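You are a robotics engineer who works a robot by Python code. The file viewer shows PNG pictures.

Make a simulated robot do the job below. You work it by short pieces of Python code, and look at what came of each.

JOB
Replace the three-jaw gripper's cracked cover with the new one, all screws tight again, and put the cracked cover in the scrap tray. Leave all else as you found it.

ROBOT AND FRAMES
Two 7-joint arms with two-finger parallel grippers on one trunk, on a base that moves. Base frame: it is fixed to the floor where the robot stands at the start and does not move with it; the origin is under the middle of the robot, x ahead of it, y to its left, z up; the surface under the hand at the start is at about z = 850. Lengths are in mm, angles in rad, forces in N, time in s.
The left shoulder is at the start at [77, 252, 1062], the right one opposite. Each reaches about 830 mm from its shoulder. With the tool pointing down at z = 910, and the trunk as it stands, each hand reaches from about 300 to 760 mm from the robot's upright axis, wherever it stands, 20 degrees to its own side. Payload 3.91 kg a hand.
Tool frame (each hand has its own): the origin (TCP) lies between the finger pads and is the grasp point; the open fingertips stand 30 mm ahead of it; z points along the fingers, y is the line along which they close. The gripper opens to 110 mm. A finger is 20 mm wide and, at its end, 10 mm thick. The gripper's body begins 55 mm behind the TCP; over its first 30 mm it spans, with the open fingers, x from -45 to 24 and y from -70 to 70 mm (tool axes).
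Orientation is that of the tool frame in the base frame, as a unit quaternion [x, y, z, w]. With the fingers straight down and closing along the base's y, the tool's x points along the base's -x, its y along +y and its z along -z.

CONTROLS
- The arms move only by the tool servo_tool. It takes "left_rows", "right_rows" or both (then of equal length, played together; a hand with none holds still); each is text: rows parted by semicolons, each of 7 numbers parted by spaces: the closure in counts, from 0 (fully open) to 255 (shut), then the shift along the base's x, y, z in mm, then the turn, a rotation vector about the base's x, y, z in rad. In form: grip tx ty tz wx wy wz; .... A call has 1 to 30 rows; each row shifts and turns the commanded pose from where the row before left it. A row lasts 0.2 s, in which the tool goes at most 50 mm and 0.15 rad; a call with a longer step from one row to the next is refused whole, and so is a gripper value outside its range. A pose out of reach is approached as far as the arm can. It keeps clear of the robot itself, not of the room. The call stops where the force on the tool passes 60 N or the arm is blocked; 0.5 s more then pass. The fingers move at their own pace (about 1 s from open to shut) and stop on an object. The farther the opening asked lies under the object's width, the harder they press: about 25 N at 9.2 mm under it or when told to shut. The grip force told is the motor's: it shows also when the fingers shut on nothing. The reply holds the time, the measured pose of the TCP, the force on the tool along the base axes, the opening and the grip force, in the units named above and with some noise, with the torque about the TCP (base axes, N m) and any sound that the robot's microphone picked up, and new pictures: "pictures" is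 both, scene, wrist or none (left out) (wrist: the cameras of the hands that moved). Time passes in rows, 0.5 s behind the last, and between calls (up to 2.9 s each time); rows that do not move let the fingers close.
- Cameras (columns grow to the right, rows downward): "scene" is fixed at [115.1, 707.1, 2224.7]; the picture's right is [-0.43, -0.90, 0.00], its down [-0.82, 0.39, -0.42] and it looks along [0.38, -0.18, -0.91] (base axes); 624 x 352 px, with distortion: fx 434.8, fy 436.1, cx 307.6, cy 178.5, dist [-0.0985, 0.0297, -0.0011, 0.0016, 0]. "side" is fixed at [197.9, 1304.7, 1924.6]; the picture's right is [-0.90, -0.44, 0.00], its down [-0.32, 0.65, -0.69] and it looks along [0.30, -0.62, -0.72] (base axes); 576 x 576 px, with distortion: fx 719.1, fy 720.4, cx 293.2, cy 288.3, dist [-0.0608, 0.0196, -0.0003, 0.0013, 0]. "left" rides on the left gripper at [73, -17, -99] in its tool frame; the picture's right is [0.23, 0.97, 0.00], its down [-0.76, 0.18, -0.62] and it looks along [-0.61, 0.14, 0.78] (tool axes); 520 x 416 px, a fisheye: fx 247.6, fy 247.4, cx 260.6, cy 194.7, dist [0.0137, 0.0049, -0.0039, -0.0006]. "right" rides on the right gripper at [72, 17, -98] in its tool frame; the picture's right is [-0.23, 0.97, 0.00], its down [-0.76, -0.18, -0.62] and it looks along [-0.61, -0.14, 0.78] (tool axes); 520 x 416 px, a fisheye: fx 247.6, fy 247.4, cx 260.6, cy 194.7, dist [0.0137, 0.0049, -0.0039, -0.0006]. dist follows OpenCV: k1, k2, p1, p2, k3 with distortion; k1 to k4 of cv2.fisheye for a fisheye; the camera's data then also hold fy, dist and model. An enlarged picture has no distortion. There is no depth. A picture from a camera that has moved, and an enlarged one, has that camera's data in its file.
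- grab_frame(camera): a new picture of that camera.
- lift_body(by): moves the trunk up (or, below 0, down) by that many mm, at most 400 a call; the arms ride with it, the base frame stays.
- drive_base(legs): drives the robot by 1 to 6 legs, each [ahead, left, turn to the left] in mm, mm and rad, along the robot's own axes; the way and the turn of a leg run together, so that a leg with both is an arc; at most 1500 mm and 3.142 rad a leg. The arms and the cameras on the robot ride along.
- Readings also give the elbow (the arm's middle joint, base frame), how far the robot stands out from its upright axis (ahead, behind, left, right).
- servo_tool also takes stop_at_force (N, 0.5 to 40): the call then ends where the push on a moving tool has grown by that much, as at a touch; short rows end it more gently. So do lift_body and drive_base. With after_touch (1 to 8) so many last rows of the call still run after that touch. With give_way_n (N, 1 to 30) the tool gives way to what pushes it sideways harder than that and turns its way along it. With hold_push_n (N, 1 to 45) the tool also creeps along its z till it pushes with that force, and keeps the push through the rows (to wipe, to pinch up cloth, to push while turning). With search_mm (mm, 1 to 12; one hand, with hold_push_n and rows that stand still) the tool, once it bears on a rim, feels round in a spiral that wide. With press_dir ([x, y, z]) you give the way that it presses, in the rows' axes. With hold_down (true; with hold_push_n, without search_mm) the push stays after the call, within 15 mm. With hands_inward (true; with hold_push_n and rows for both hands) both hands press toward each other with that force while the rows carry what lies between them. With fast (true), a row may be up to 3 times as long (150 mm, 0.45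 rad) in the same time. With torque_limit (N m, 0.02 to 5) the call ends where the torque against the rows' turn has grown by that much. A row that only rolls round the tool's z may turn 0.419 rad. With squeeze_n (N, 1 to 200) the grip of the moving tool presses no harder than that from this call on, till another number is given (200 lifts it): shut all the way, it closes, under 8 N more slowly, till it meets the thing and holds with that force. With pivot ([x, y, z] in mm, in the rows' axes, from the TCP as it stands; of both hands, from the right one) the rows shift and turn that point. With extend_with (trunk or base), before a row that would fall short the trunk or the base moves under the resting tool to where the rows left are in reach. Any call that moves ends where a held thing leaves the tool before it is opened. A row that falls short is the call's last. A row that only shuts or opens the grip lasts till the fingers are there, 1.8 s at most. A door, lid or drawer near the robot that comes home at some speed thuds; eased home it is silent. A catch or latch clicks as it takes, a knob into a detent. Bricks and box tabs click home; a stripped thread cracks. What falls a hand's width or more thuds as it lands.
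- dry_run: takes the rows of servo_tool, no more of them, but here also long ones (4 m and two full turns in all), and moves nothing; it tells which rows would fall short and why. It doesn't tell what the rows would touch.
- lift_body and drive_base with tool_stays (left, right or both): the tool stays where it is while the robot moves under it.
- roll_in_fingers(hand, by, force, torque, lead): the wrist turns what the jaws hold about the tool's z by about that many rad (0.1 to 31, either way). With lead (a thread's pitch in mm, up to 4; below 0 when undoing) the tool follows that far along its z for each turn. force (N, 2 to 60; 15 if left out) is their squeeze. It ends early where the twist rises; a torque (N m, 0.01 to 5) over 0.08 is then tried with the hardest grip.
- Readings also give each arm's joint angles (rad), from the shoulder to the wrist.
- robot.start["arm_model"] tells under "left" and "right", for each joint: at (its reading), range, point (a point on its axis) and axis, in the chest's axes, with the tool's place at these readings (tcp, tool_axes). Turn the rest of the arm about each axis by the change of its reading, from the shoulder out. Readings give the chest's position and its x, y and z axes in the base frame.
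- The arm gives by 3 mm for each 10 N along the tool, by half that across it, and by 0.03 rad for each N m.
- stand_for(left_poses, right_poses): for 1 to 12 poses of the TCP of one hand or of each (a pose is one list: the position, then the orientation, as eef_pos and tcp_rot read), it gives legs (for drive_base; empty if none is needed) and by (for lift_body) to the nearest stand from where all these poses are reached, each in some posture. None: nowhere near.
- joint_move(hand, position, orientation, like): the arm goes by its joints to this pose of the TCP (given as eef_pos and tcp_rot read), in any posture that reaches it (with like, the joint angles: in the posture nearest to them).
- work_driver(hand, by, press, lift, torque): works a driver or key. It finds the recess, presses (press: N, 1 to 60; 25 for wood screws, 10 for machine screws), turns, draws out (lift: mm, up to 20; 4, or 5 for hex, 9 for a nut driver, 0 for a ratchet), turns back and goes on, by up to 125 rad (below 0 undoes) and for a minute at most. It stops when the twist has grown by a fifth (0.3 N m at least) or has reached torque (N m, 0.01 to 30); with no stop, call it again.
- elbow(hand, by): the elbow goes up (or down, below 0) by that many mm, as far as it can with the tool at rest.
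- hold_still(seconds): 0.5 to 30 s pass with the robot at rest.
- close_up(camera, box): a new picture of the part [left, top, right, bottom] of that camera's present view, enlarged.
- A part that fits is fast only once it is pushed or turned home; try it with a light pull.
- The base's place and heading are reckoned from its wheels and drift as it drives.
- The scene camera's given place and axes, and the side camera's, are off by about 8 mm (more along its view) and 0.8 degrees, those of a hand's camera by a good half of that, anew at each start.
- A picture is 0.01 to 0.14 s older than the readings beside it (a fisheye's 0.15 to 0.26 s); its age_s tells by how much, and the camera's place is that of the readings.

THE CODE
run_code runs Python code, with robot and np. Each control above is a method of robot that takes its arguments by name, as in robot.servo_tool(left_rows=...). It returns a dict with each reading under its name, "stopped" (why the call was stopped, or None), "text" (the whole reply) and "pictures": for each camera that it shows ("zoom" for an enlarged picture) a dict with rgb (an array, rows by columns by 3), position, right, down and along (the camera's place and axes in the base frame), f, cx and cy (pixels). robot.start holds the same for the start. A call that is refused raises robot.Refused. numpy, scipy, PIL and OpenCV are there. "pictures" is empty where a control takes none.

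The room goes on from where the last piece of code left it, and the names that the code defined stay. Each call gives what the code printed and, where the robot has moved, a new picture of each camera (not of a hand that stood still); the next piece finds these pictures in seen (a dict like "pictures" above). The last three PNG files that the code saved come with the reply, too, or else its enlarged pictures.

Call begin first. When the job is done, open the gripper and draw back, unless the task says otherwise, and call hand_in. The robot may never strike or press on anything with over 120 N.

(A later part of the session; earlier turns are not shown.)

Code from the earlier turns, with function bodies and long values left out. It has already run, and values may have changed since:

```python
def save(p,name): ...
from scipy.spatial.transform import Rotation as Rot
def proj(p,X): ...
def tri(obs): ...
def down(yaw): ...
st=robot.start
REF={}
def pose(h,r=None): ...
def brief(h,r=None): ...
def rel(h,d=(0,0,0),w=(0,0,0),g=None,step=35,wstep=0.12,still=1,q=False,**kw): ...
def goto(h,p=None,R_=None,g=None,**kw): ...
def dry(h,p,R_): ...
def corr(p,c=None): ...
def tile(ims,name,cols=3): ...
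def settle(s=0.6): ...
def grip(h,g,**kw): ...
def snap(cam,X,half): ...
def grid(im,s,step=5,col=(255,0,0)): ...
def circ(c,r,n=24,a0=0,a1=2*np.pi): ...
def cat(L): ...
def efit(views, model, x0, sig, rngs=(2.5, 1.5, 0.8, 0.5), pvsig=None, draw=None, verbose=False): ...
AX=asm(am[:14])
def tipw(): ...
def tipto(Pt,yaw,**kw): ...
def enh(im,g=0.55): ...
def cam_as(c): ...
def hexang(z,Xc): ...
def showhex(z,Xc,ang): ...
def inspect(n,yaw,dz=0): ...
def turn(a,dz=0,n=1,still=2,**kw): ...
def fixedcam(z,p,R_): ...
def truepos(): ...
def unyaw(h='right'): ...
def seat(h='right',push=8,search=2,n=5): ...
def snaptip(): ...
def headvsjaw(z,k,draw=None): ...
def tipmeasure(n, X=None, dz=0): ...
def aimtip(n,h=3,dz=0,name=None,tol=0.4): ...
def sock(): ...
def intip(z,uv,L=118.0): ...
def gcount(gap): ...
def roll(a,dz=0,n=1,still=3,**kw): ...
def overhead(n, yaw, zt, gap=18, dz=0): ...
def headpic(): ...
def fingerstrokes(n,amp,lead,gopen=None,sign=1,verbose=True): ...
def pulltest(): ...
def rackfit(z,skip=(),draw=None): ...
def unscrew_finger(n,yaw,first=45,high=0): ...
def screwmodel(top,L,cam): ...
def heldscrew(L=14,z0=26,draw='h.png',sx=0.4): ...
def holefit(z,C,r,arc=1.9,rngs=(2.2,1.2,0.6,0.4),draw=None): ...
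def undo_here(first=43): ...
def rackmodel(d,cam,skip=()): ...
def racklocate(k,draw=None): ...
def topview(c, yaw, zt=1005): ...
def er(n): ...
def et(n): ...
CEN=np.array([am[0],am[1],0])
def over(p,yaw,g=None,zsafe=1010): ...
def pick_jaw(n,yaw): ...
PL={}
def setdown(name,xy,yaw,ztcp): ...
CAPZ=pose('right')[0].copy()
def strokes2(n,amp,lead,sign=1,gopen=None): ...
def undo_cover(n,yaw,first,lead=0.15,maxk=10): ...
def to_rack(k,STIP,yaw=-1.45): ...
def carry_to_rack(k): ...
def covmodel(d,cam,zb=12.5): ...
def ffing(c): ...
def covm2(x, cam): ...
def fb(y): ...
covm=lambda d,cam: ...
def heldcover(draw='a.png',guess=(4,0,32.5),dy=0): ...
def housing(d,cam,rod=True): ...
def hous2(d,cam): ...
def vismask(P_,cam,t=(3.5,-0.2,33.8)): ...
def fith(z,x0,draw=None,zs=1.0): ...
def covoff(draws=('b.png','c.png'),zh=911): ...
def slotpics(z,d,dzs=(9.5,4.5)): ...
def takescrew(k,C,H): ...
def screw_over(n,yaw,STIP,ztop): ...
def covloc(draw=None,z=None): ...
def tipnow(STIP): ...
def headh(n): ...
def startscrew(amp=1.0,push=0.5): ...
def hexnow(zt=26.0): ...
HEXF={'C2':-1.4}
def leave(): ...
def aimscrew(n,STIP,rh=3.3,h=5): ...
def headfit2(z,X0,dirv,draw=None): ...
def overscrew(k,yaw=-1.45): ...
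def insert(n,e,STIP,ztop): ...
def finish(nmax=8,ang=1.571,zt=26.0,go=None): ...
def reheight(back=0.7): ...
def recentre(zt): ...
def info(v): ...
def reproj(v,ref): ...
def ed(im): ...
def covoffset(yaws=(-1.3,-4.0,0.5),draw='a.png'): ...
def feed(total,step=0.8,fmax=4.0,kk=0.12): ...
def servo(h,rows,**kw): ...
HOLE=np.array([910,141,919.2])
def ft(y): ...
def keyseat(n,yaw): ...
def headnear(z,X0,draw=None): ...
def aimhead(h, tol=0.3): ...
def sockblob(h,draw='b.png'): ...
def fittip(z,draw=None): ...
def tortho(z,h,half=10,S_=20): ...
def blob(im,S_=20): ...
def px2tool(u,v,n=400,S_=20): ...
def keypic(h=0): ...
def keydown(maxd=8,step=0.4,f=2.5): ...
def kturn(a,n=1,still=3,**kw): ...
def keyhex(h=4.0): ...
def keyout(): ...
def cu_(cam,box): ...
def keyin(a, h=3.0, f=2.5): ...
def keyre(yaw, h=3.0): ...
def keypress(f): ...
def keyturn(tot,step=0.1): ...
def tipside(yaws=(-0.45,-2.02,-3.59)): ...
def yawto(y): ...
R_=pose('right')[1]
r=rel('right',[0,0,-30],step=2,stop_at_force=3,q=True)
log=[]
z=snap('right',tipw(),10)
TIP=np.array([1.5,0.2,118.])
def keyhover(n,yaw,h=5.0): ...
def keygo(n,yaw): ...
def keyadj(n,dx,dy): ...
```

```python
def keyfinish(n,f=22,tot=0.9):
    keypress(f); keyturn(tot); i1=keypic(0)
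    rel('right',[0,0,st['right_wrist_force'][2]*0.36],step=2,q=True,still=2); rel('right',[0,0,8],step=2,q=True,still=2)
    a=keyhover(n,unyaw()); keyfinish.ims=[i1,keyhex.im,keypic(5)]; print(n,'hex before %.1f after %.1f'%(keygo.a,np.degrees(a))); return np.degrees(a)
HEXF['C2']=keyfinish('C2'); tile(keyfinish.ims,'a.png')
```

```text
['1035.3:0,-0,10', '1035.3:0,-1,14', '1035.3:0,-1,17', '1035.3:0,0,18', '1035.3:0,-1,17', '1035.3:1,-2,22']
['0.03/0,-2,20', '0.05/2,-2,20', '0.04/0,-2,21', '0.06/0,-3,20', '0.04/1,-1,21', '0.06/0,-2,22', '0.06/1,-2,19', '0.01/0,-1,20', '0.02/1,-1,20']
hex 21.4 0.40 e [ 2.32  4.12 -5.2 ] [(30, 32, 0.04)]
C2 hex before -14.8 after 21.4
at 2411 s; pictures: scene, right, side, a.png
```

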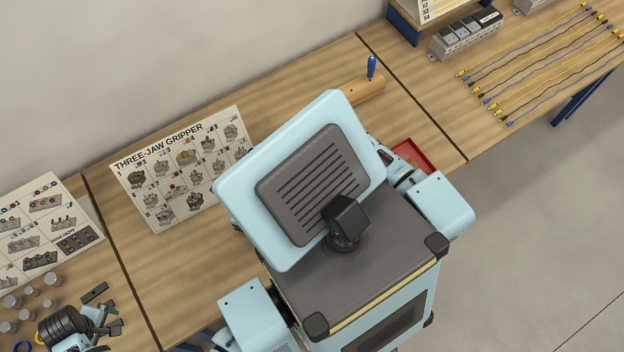

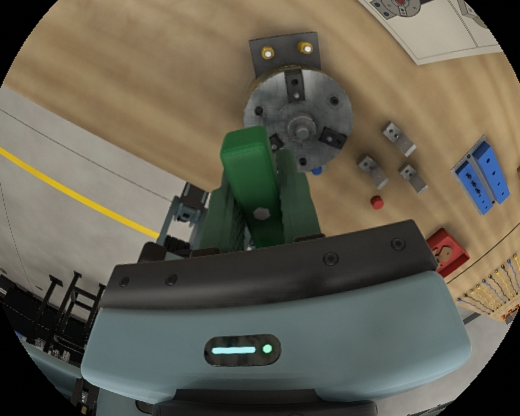

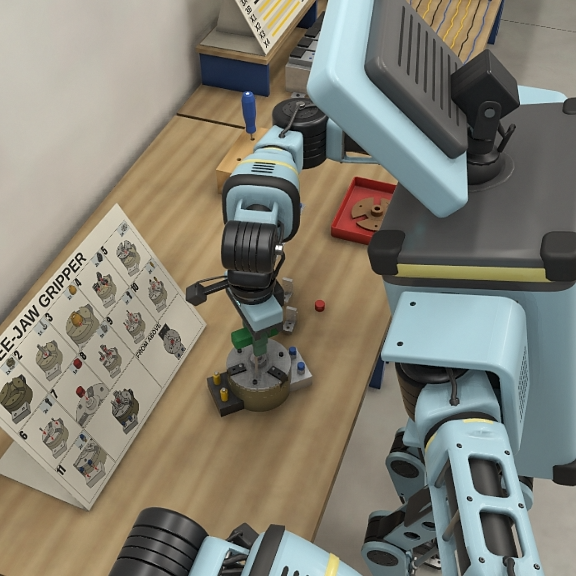

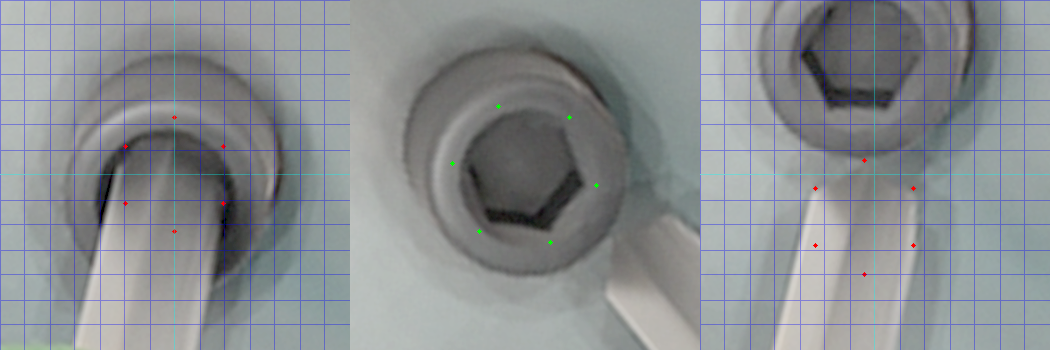

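```python
keygo('C0',np.radians(3.9-60)); tile(keygo.ims,'a.png',4)
```

```text
hex 3.0 0.35 e [-3.29  5.56 -4.93] [(26, 32, 0.02)]
['0.7:-0,0,0.2', '1.4:0,-0,-1.1', '2.1:2,1,-0.9', '2.8:-0,-0,-0.3', '3.5:-0,-1,-0.7', '4.2:0,-0,-0.8', '4.9:0,-0,-0.8', '5.6:0,-1,1.9', '6.3:-1,0,2.7', '7.0:0,-0,5.3', '7.7:-0,-1,6.8', '8.4:-1,-1,9.7']
tip below head top 0.4086239275658272 went 8.4
at 2429 s; pictures: scene, right, side, a.png
```

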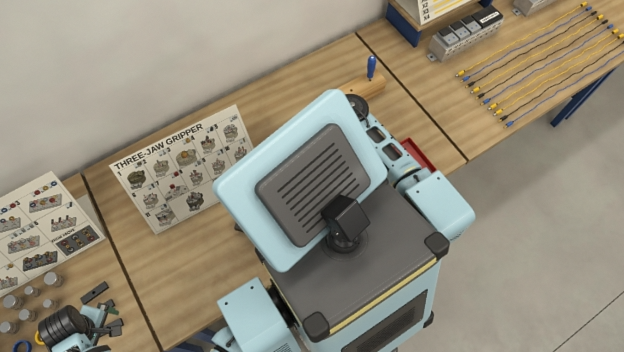

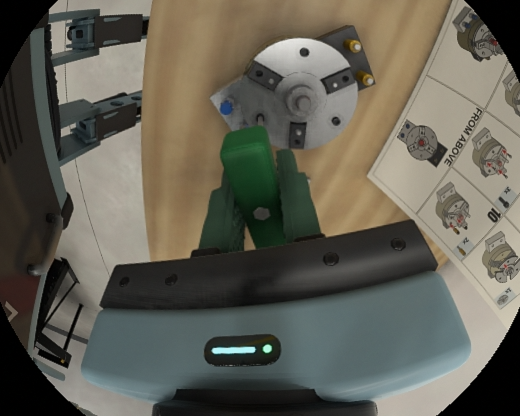

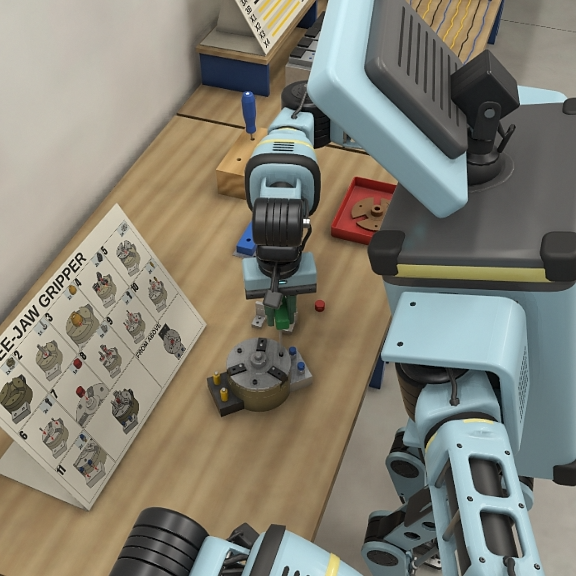

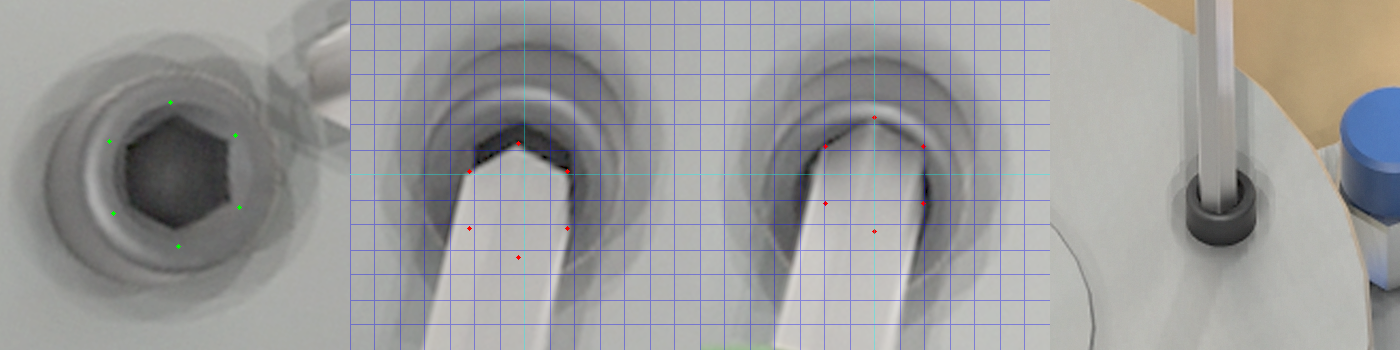

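```python
keyadj('C0',-0.8,-0.3); ims=keygo.ims
if AX['C0'][2]-tipw()[2]>2.4:
    HEXF['C0']=keyfinish('C0',20); ims=ims+keyfinish.ims
tile(ims,'a.png',3)
```

```text
['0.7:0,-0,0.0', '1.4:-0,-0,1.5', '2.1:0,-0,2.6', '2.8:-0,0,4.9', '3.5:1,-2,5.2', '4.2:1,-0,2.7', '4.9:1,0,3.1', '5.6:-0,-0,5.4', '6.3:1,-1,8.4']
tip below head top 3.709311839836232 went 6.300000000000001
['1036.1:-0,-0,10', '1036.1:0,-1,15', '1036.1:-0,-1,16', '1036.1:0,-2,16', '1036.1:-1,-1,19']
['0.05/-1,-1,18', '0.06/-1,-0,19', '0.10/0,-1,20', '0.02/-0,-1,16', '0.04/-1,-2,19', '0.01/-1,-1,17', '0.07/-1,-1,18', '0.04/-1,-0,19', '0.10/-1,-2,22']
hex -5.4 0.46 e [ 0.37  5.62 -3.72] [(31, 32, 0.03)]
C0 hex before 3.0 after -5.4
at 2452 s; pictures: scene, right, side, a.png
```

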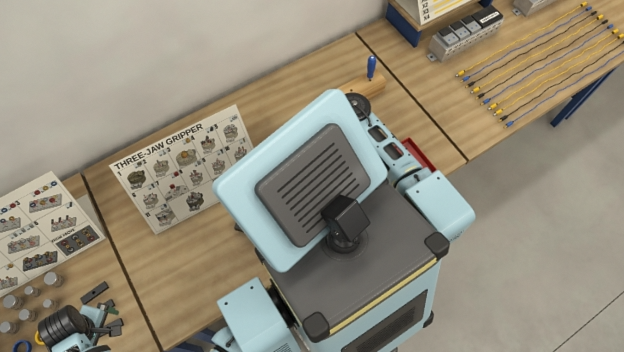

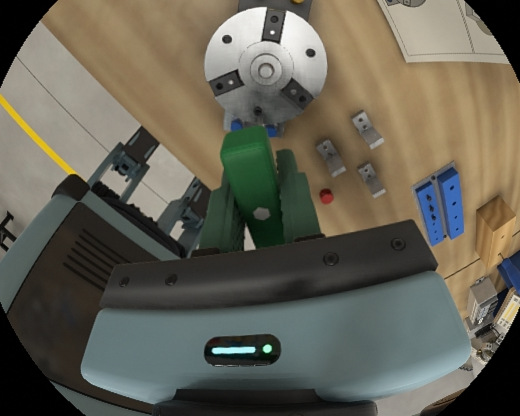

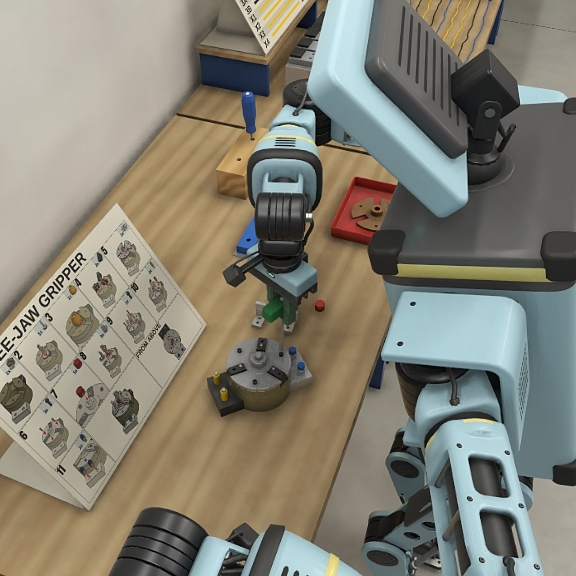

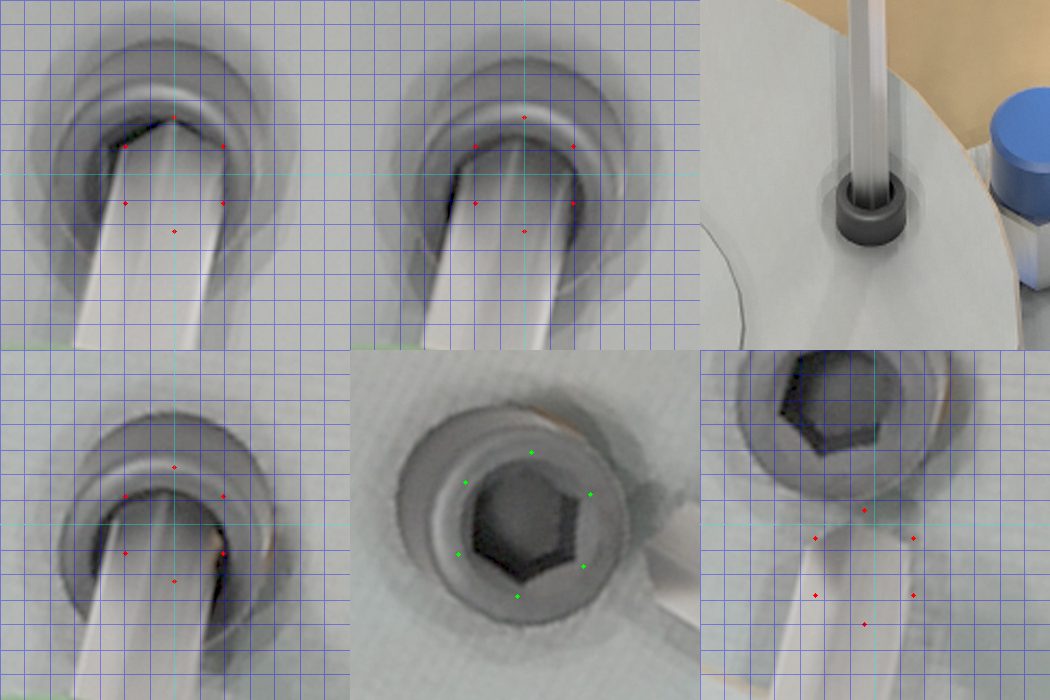

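```python
def keygo2(n,yaw,bias=(-0.7,-0.45)):
    a=keyhover(n,yaw); cur=unyaw(); y=cur+((a-cur+np.pi/6)%(np.pi/3)-np.pi/6)
    if abs(y-cur)>0.05: a=keyhover(n,y)
    keygo.a=np.degrees(a); e=keyhex.e+pose('right')[1].apply([*bias,0]); i0=keyhex.im
    assert np.hypot(*e[:2])<9
    rel('right',[e[0],e[1],0],q=True,still=3,step=3); rel('right',[0,0,-3],q=True,still=3); i1=keypic(3)
    w=feed(11,0.7,fmax=7.0,kk=0.25); dep=AX[n][2]-tipw()[2]; print('tip below head top',dep,'went',w)
    keygo.ims=[i1,keypic(0),enh(snap('side',AX[n],14)['rgb'],0.8)[100:450,120:470]]
    return dep
dep=keygo2('C0',np.radians(-5.4-60)); tile(keygo.ims,'a.png',3)
```

```text
hex -4.3 0.38 e [-3.09  4.56 -5.33] [(26, 32, 0.05)]
['0.7:-0,0,-0.5', '1.4:-0,-0,-1.3', '2.1:0,0,-0.6', '2.8:-0,-1,-0.4', '3.5:0,1,-1.4', '4.2:-0,1,0.4', '4.9:0,1,-0.4', '5.6:1,0,-0.3', '6.3:0,1,0.5', '7.0:0,0,1.1', '7.7:-0,1,2.9', '8.4:0,1,5.5', '9.1:-1,-0,4.5', '9.8:1,0,7.8']
tip below head top 3.207474204977302 went 9.799999999999999
at 2468 s; pictures: scene, right, side, a.png
```

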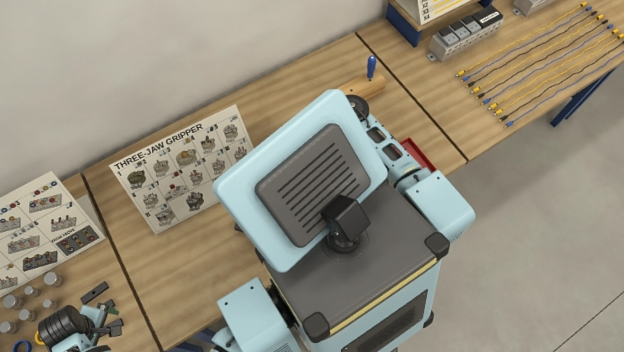

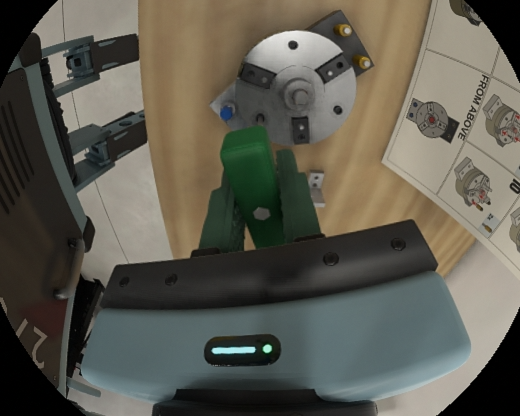

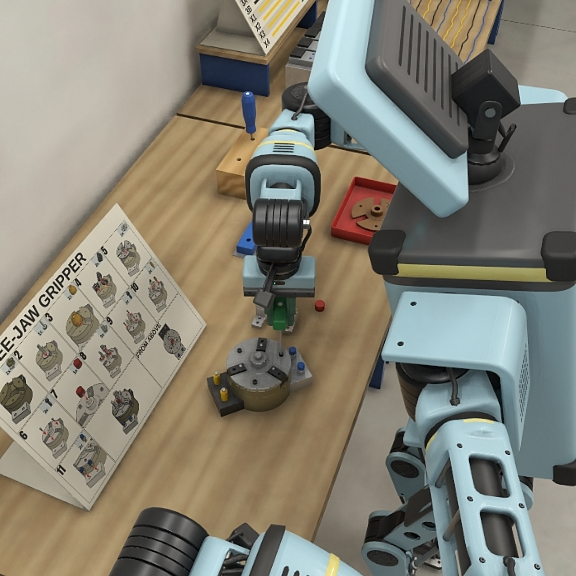

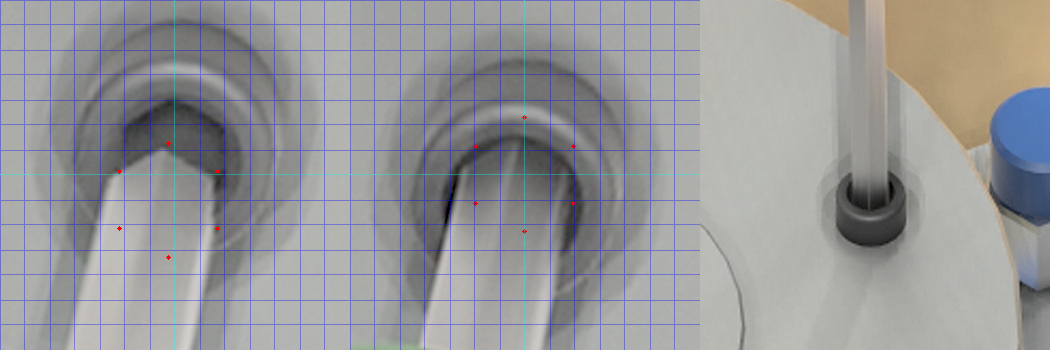

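```python
HEXF['C0']=keyfinish('C0',26,1.2); ims=keyfinish.ims
dep=keygo2('C1',np.radians(3.9-60),bias=(-0.5,-0.3)); tile(ims+keygo.ims,'a.png',3)
```

```text
['1036.6:1,-1,10', '1036.6:2,-1,15', '1036.6:-0,-1,17', '1036.6:0,-2,19', '1036.6:0,-0,21', '1035.3:-0,-2,24', '1035.3:-0,-2,27']
['0.09/-1,-2,26', '0.10/-0,-1,26', '0.06/0,-2,26', '0.07/-0,-1,26', '0.15/-1,-0,25', '0.11/-0,-1,26', '0.08/0,-2,26', '0.10/1,-1,26', '0.09/0,-2,27', '0.08/0,-2,27', '0.09/0,-1,25', '0.10/0,-1,26']
hex -19.5 0.40 e [ 5.51  2.82 -4.85] [(31, 32, 0.02)]
C0 hex before -4.3 after -19.5
hex 3.2 0.37 e [-4.11  6.32 -6.28] [(31, 32, 0.03)]
['0.7:1,1,-0.5', '1.4:-1,0,-0.6', '2.1:0,1,-1.8', '2.8:0,0,0.3', '3.5:1,0,-0.5', '4.2:-0,-0,-0.4', '4.9:0,-0,-0.2', '5.6:1,-1,-0.1', '6.3:1,-1,-0.4', '7.0:0,-0,2.4', '7.7:0,-0,2.5', '8.4:1,-0,4.1', '9.1:0,-0,4.3', '9.8:0,-1,7.2']
tip below head top 4.507881686426913 went 9.799999999999999
at 2507 s; pictures: scene, right, side, a.png
```

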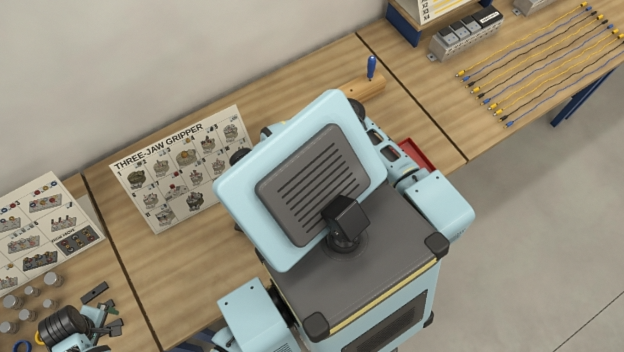

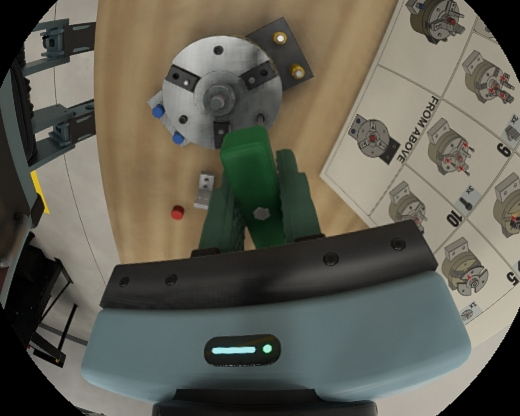

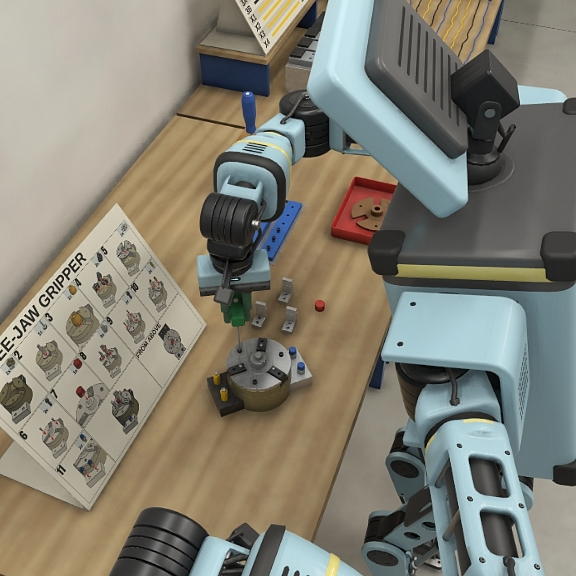

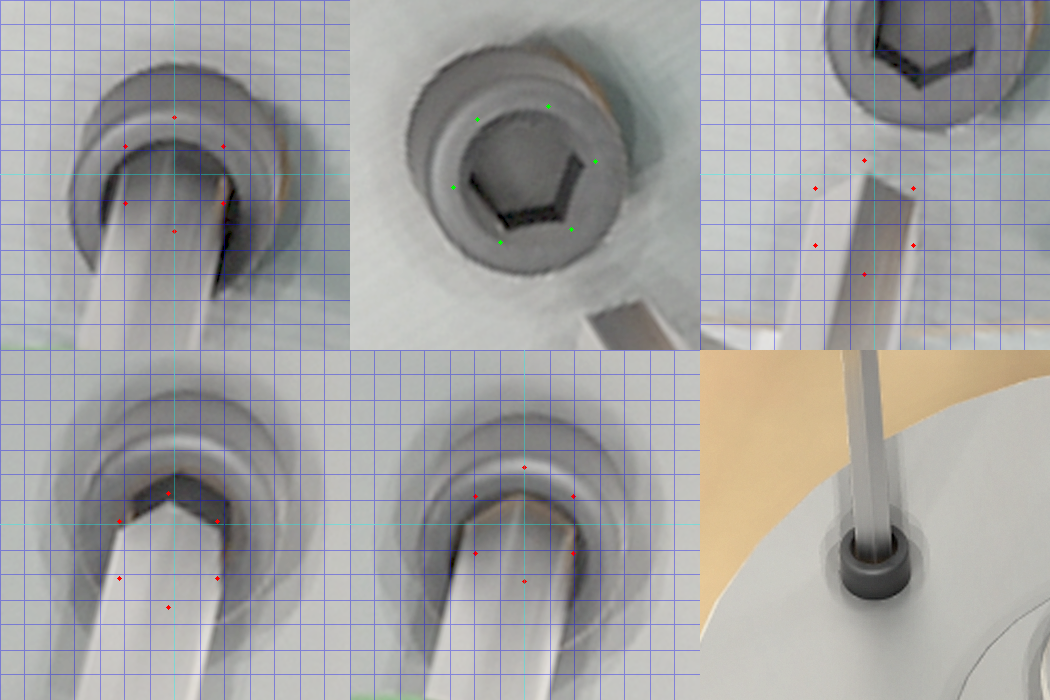

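```python
HEXF['C1']=keyfinish('C1',26,1.5); tile(keyfinish.ims,'a.png',3); print(HEXF)
```

```text
['1035.3:1,-1,10', '1035.3:-0,-1,14', '1035.3:1,-1,16', '1035.3:0,-2,20', '1035.3:0,-1,21', '1035.3:1,-1,21', '1035.3:0,-2,24', '1035.3:1,-1,24', '1035.3:0,-1,26']
['0.05/-0,-2,26', '0.05/1,-1,25', '0.04/-0,-1,25', '0.09/0,-3,27', '0.08/-1,-2,26', '0.06/-0,-1,26', '0.12/0,-2,26', '0.07/-0,-2,26', '0.08/0,-1,25', '0.11/0,-1,26', '0.12/1,-2,27', '0.04/1,-2,26', '0.07/0,-2,26', '0.04/0,-2,27', '0.07/1,-1,24']
hex -18.1 0.31 e [ 4.95  5.05 -5.43] [(21, 32, 0.03)]
C1 hex before 3.2 after -18.1
{'C2': np.float64(21.36000264297393), 'C0': np.float64(-19.46385641080738), 'C1': np.float64(-18.110436506006923)}
at 2530 s; pictures: scene, right, side, a.png
```

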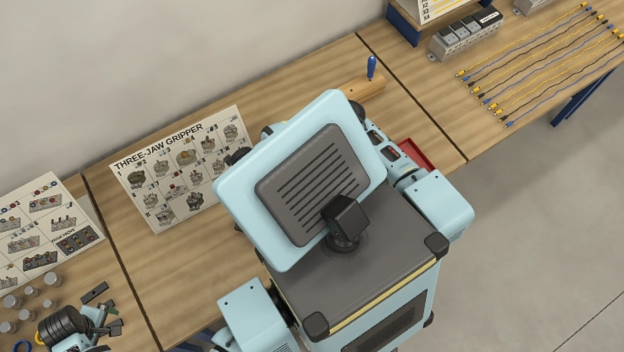

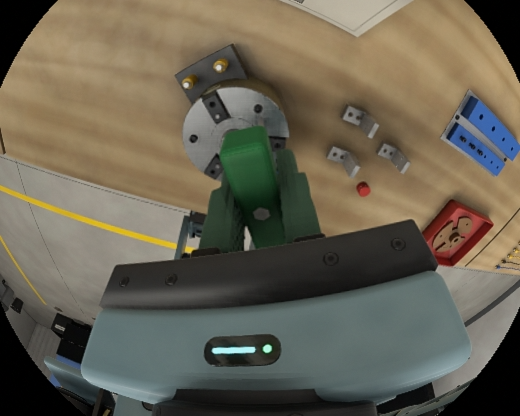

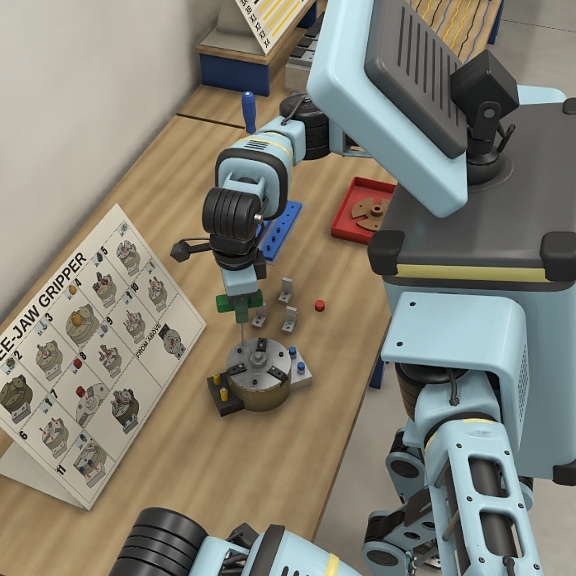

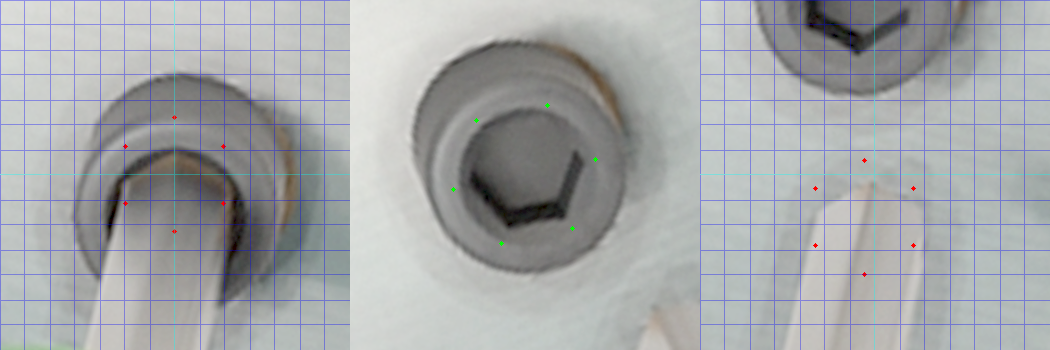

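```python
TIP=np.array([0.7,0.4,117.])
def key_hover_holder(R5):
    if tipw()[2]<975: rel('right',[0,0,985-tipw()[2]],q=True)
    rel('right',np.array([760,380,1100])-pose('right')[0],[0,0,-0.6-unyaw()],q=True,wstep=0.15)
    P1=HOLE+[0,0,12]-R5.apply(TIP); dry('right',P1,R5)
    goto('right',P1+[-30,30,35],R5,q=True,step=25,wstep=0.1); goto('right',P1,R5,step=8,q=True,stop_at_force=3); settle(0.6); brief('right')
    zs=snap('side',HOLE+[0,0,8],25); zc=snap('scene',HOLE+[0,0,8],30); print(proj(corr(zs),tipw()),proj(corr(zs),HOLE)); tile([enh(zs['rgb'],0.8),zc],'a.png'); return zs,zc
R5=Rot.from_rotvec([-0.025,0,0])*down(-0.05); print(R5.apply([0,0,1])); zs,zc=key_hover_holder(R5)
```

```text
[-0.   -0.02 -1.  ]
every row is in reach
right t 2540.0 p [ 909.7  142.8 1049.4] yaw -0.050 z -0.007 -0.022 F [0.1, -0.2, -1.2] T [-0.02, 0.01, 0.01] gap 21.3 24.8 stop None
[299.21 260.62] [292.9  331.24]
at 2540 s; pictures: scene, right, side, a.png
```

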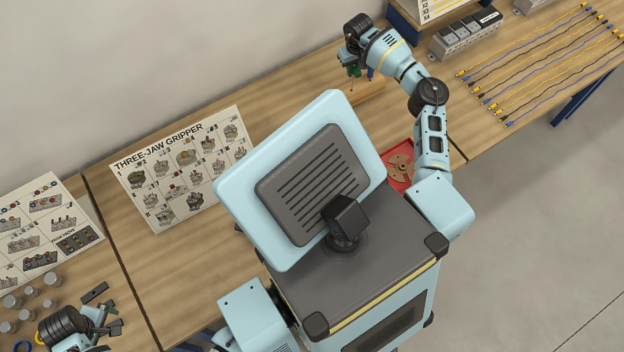

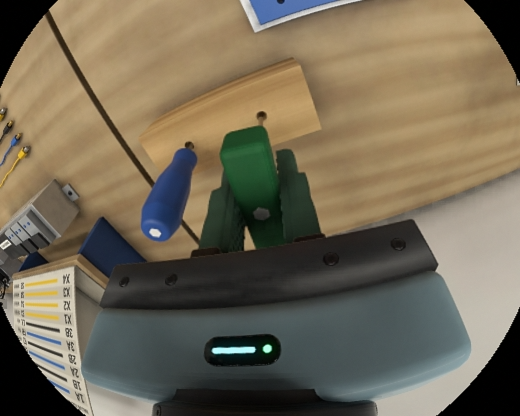

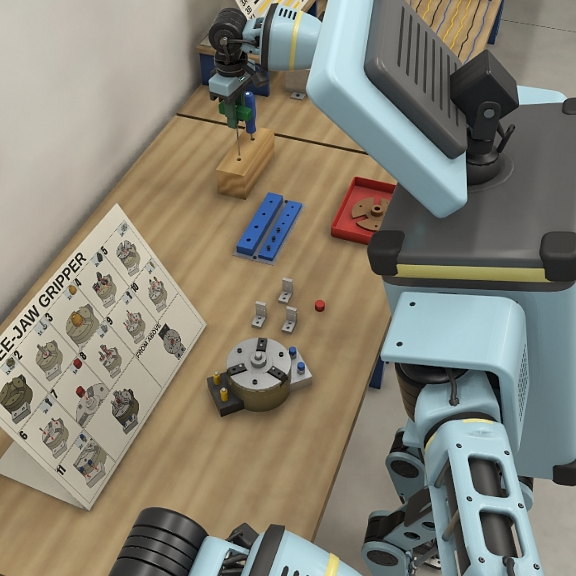

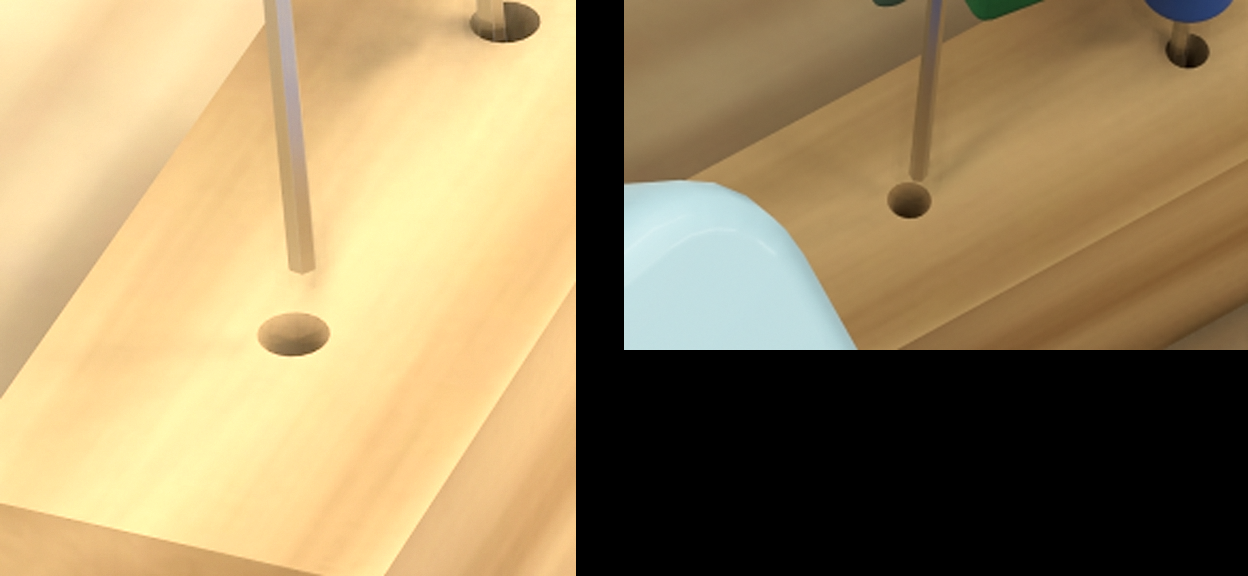

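```python
def key_home(R5,us,uc,dxy=(0,1.0)):
    Tp,_=tri([(corr(zs),us),(corr(zc),uc)]); Hp,_2=tri([(corr(zs),(294,334)),(corr(zc),(285,200))]); e=Hp-Tp; print(e); assert np.hypot(*e[:2])<6
    rel('right',[e[0]+dxy[0],e[1]+dxy[1],0],q=True,still=2,step=3)
    r=rel('right',R5.apply([0,0,82]),step=3,stop_at_force=2.5,still=0,q=True); settle(0.5); brief('right'); assert pose('right')[0][2]<977
    global KEYPUT; KEYPUT=pose('right')
    grip('right',gcount(24)); settle(0.5); grip('right',gcount(40)); settle(1.0)
    r=rel('right',[0,0,55],step=6,stop_at_force=4,q=True); rel('right',[-20,20,50],q=True); goto('right',[720,400,1060],-1.0,q=True)
    z_=snap('side',[915,120,960],80); tile([reproj(REF['side_tool'],z_),z_],'a.png')
key_home(R5,(301,268),(295,177))
```

```text
[  2.17   0.17 -12.29]
right t 2546.9 p [913.5 141.3 972.9] yaw -0.050 z -0.007 -0.022 F [0.0, 0.0, 0.0] T [-0.02, -0.02, -0.02] gap 21.3 24.8 stop stopped in row 28 (right hand): the force on the tool changed by as much as was asked; the commanded pose now lies on the row's line, as far along as the tool got
   > right joints allow a turn about the tool's z of: [5.76, -0.175]
   > stopped in row 28 (right hand): the force on the tool changed by as much as was asked; the commanded pose now lies on the row's line, as far along as the tool got
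right t 2547.4 p [913.5 141.3 972.9] yaw -0.050 z -0.007 -0.022 F [-0.7, 1.6, 0.4] T [-0.01, 0.03, 0.01] gap 21.3 25.2 stop None
at 2556 s; pictures: scene, right, side, a.png
```

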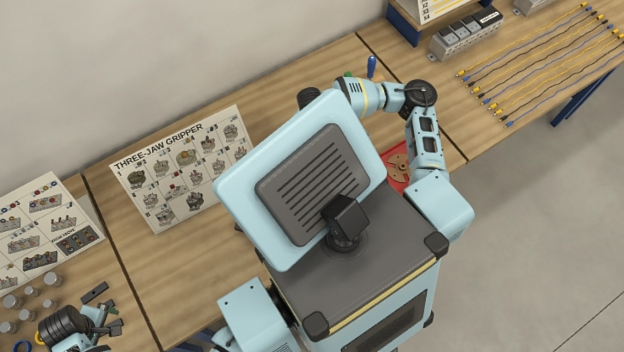

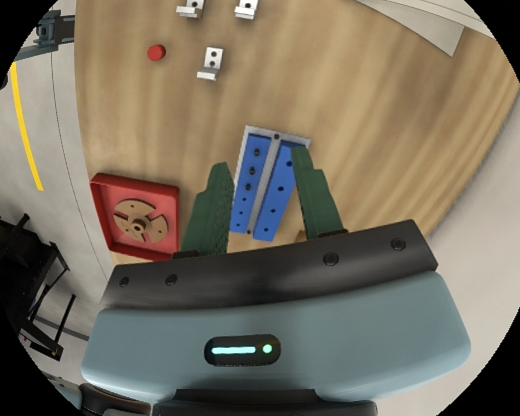

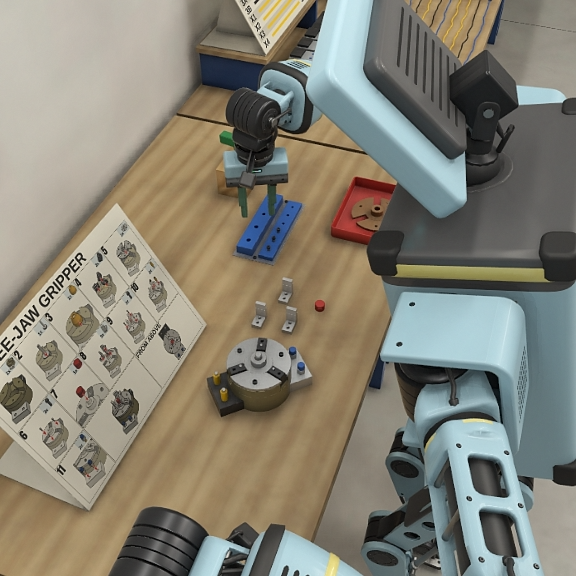

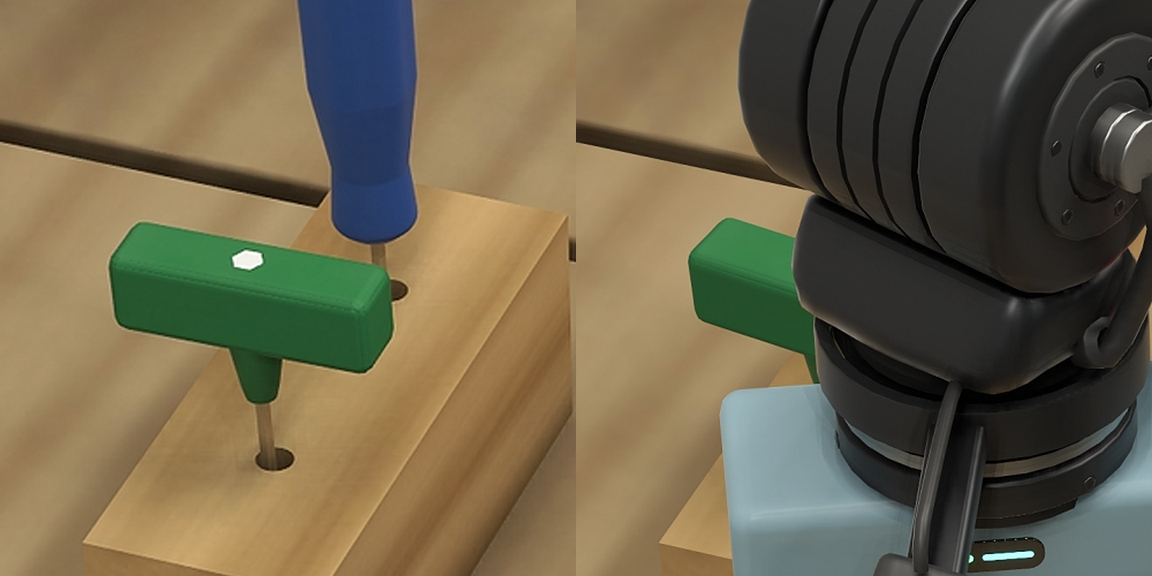

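```python
print(CAPZ, PL['cap'][0])
over([576,420,1000],-1.3,g=gcount(32),zsafe=1000); goto('right',[576,420,930],-1.3,q=True); goto('right',[576,420,905],-1.3,q=True,stop_at_force=4); settle(0.5)
def capmodel(x,cam):
    c=np.array(x[:3]); dd=c[:2]-cam[:2]; b=np.arctan2(dd[1],dd[0])
    return cat([circ(c,9.04,28),circ(c-[0,0,x[3]],x[4],16,b+np.pi-1.2,b+np.pi+1.2)])
z=snap('right',[576,420,862],22); x=efit([z],capmodel,[576,420,866.5,15.5,9.8],[3,3,1.2,1,0.3],rngs=(2.5,1.5,0.8,0.4),draw='a.png'); print(x,efit.info); brief('right')
```

```text
[596.7 639.2 969. ] [576.  420.1 887.2]
[576.54 422.12 867.67  14.04   9.73] [(22, 44, 0.05)]
right t 2561.4 p [577.  420.9 903.3] yaw -1.300 z -0.003 0.002 F [-0.4, 0.0, -0.2] T [0.0, 0.02, 0.0] gap 31.4 0.1 stop None
at 2561 s; pictures: scene, right, side, a.png
```

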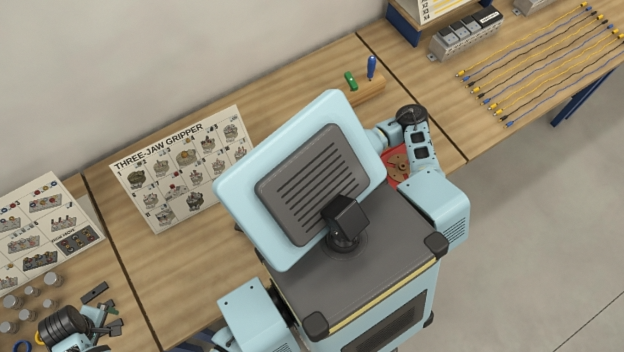

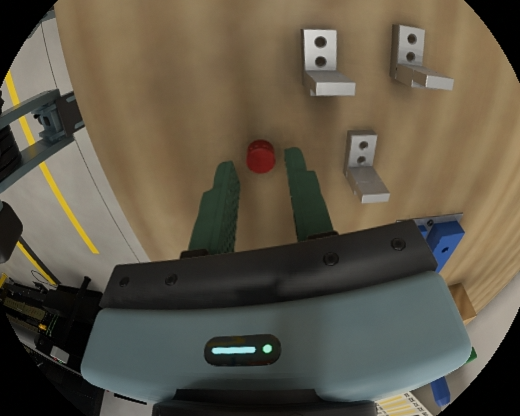

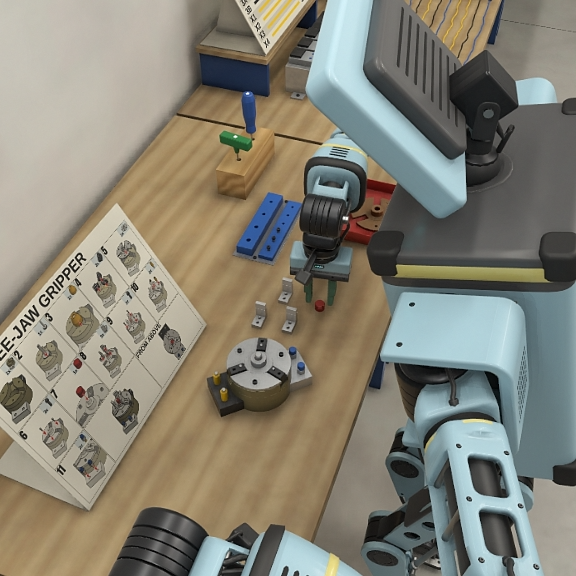

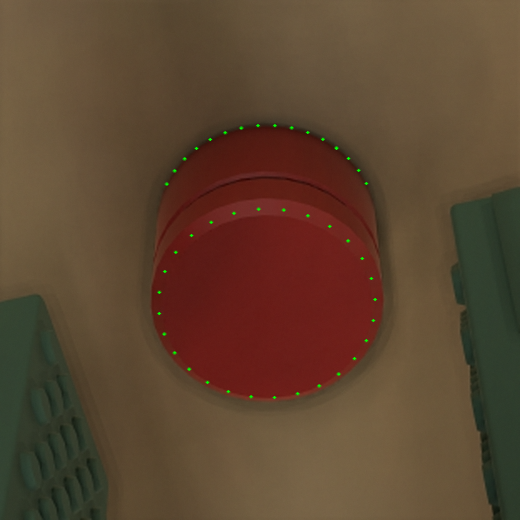

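```python
def capmodel2(x,cam):
    c=np.array(x[:3]); dd=c[:2]-cam[:2]; b=np.arctan2(dd[1],dd[0])
    return cat([circ(c,x[5],28),circ(c-[0,0,x[3]],x[4],16,b+np.pi-1.2,b+np.pi+1.2)])
x=efit([z],capmodel2,[576.6,421.5,866.0,15.0,9.8,9.1],[3,3,0.7,1,0.3,0.4],rngs=(0.8,0.4)); print(x,efit.info); CAPG=x[3:].copy()
p=pose('right')[0]; rel('right',[x[0]-p[0],x[1]-p[1],0],q=True); r=rel('right',[0,0,x[2]+18.5-p[2]],step=3,stop_at_force=4,q=True); assert not r['stopped']
grip('right',255); settle(0.5); brief('right'); rel('right',[0,0,20],step=5,q=True)
over([CEN[0]-8,CEN[1]+30,1005],-1.3,zsafe=1005) if False else None
rel('right',[0,0,1005-pose('right')[0][2]],step=20,q=True); settle(0.5)
def heldcap(draw='b.png'):
    p,R_=pose('right'); c=p+R_.apply([0,0,18.5]); z=snap('right',c-[0,0,5],22)
    def m(x,cam):
        c=p+R_.apply(x[:3]); dd=c[:2]-cam[:2]; b=np.arctan2(dd[1],dd[0])
        return cat([circ(c,CAPG[2],14,b-1.0,b+1.3),circ(c,CAPG[2],10,b+np.pi-0.9,b+np.pi+0.9),circ(c-[0,0,CAPG[0]],CAPG[1],16,b+np.pi-1.0,b+np.pi+1.0)])
    x=efit([z],m,[0,-0.4,18.5],[1.5,1,1.0],rngs=(1.5,0.8,0.4),draw=draw); print('cap in tool',x,efit.info); return x
CAPT=heldcap()
R_=down(-1.3); goto('right',np.r_[CEN[:2],1000]+R_.apply([-22,0,0]),-1.3,q=True,step=20); settle(0.6)
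def rodloc(draw='a.png'):
    Y=covloc(); z=covloc.z; c=Y['c']+[-0.35,0.5,23.2]
    z=snap('right',c-[0,0,4],18); d=efit([z],lambda d,cam:circ(c+[d[0],d[1],0],4.86,24),[0,0],[1,1],rngs=(1.0,0.5,0.3),draw=draw); print('rod',c,d,efit.info); return c+[d[0],d[1],0]
Rd=rodloc(); brief('right')
```

```text
[576.58 421.51 866.07  13.64   9.78   9.76] [(40, 44, 0.02)]
right t 2565.0 p [576.9 421.6 884.5] yaw -1.305 z -0.000 0.003 F [0.9, 0.8, 0.4] T [0.0, 0.0, -0.03] gap 19.0 24.4 stop None
cap in tool [ 0.28  0.28 19.41] [(38, 40, 0.03)]
cov [596.45 637.74 916.59   0.85] 0.8536 [(99, 178, 0.14)]
rod [596.1  638.24 939.79] [-0.03 -0.64] [(21, 24, 0.02)]
right t 2571.6 p [ 603.3  616.2 1001.7] yaw -1.300 z 0.005 -0.004 F [0.2, -0.4, 1.0] T [-0.02, 0.01, 0.03] gap 19.0 24.7 stop None
at 2572 s; pictures: scene, right, side, b.png, a.png
```

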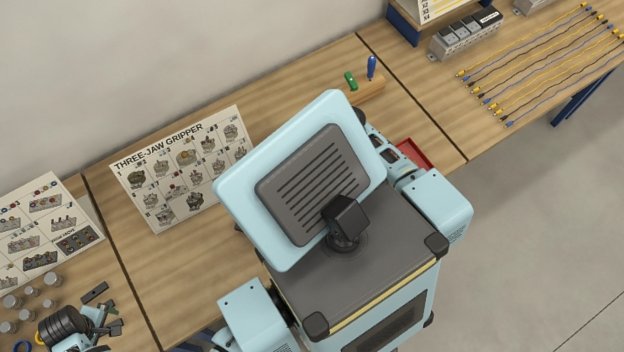

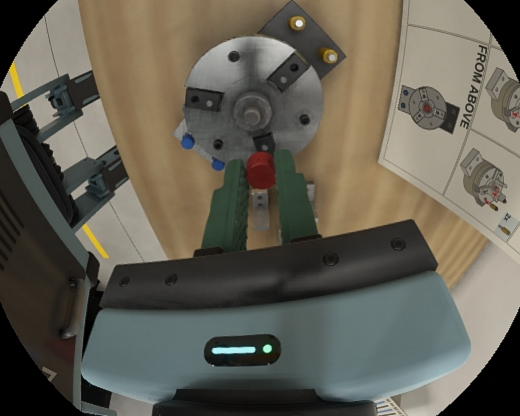

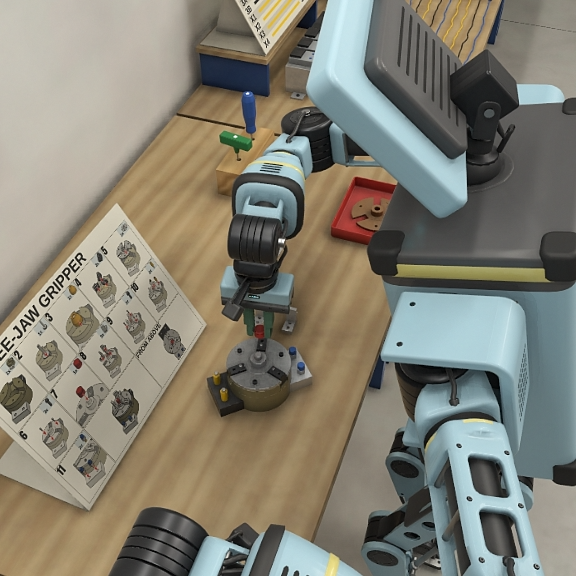

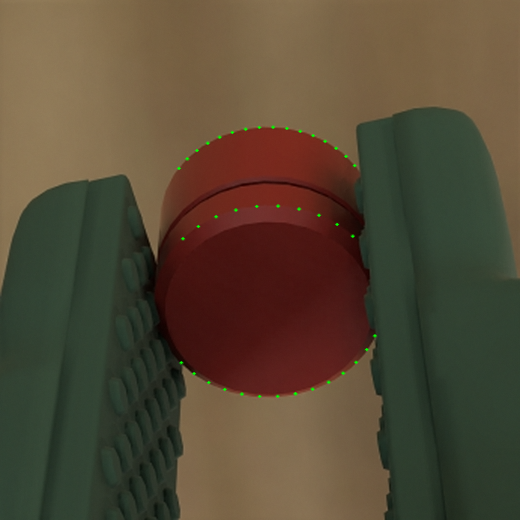

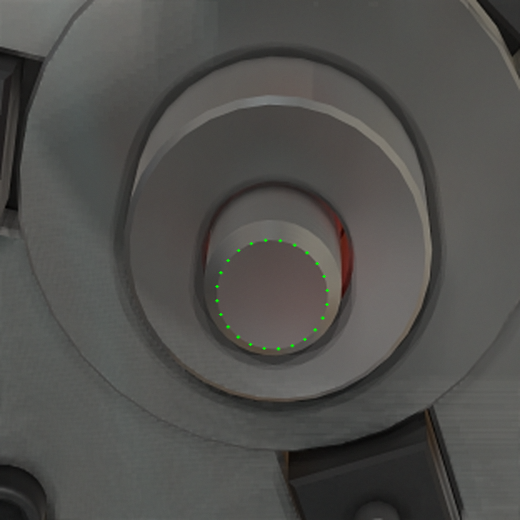

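```python
p,R_=pose('right'); tgt=Rd+[0,0.3,0]-R_.apply([CAPT[0],CAPT[1],0]); tgt[2]=Rd[2]+5+33.5
rel('right',[tgt[0]-p[0],tgt[1]-p[1],0],q=True,step=10); rel('right',[0,0,tgt[2]-p[2]],q=True,step=4,stop_at_force=3,still=3); settle(0.5)
Y=covloc(); p,R_=pose('right'); e=Y['c']+[-0.35,0.4,0]-(p+R_.apply(CAPT)); print('e',e)
rel('right',[e[0]*0.7,e[1]*0.7,0],q=True,still=2); i0=snap('side',[*CEN[:2],942],25)
w=feed(16,0.8,fmax=6,kk=0.15); brief('right'); tile([i0,snap('side',[*CEN[:2],942],25)],'a.png')
```

```text
cov [597.83 638.38 916.5    0.86] 0.8647 [(83, 178, 0.1)]
e [ -0.21   1.3  -41.29]
['0.8:1,-0,0.7', '1.6:-1,1,-0.5', '2.4:0,0,-0.8', '3.2:0,1,1.3', '4.0:1,2,0.7', '4.8:-0,1,0.0', '5.6:-0,0,0.0', '6.4:1,-0,0.2', '7.2:0,2,0.4', '8.0:-0,0,0.0', '8.8:1,1,0.0', '9.6:0,-0,-0.2', '10.4:0,1,1.5', '11.2:-0,0,2.8', '12.0:0,1,2.4', '12.8:-1,-1,5.1', '13.6:1,-0,7.5']
right t 2587.8 p [595.  639.1 966.8] yaw -1.300 z 0.005 -0.004 F [0.9, -0.5, 7.5] T [0.03, -0.04, 0.02] gap 19.0 25.4 stop None
   > right joints allow a turn about the tool's z of: [3.142, -2.967]
at 2588 s; pictures: scene, right, side, a.png
```

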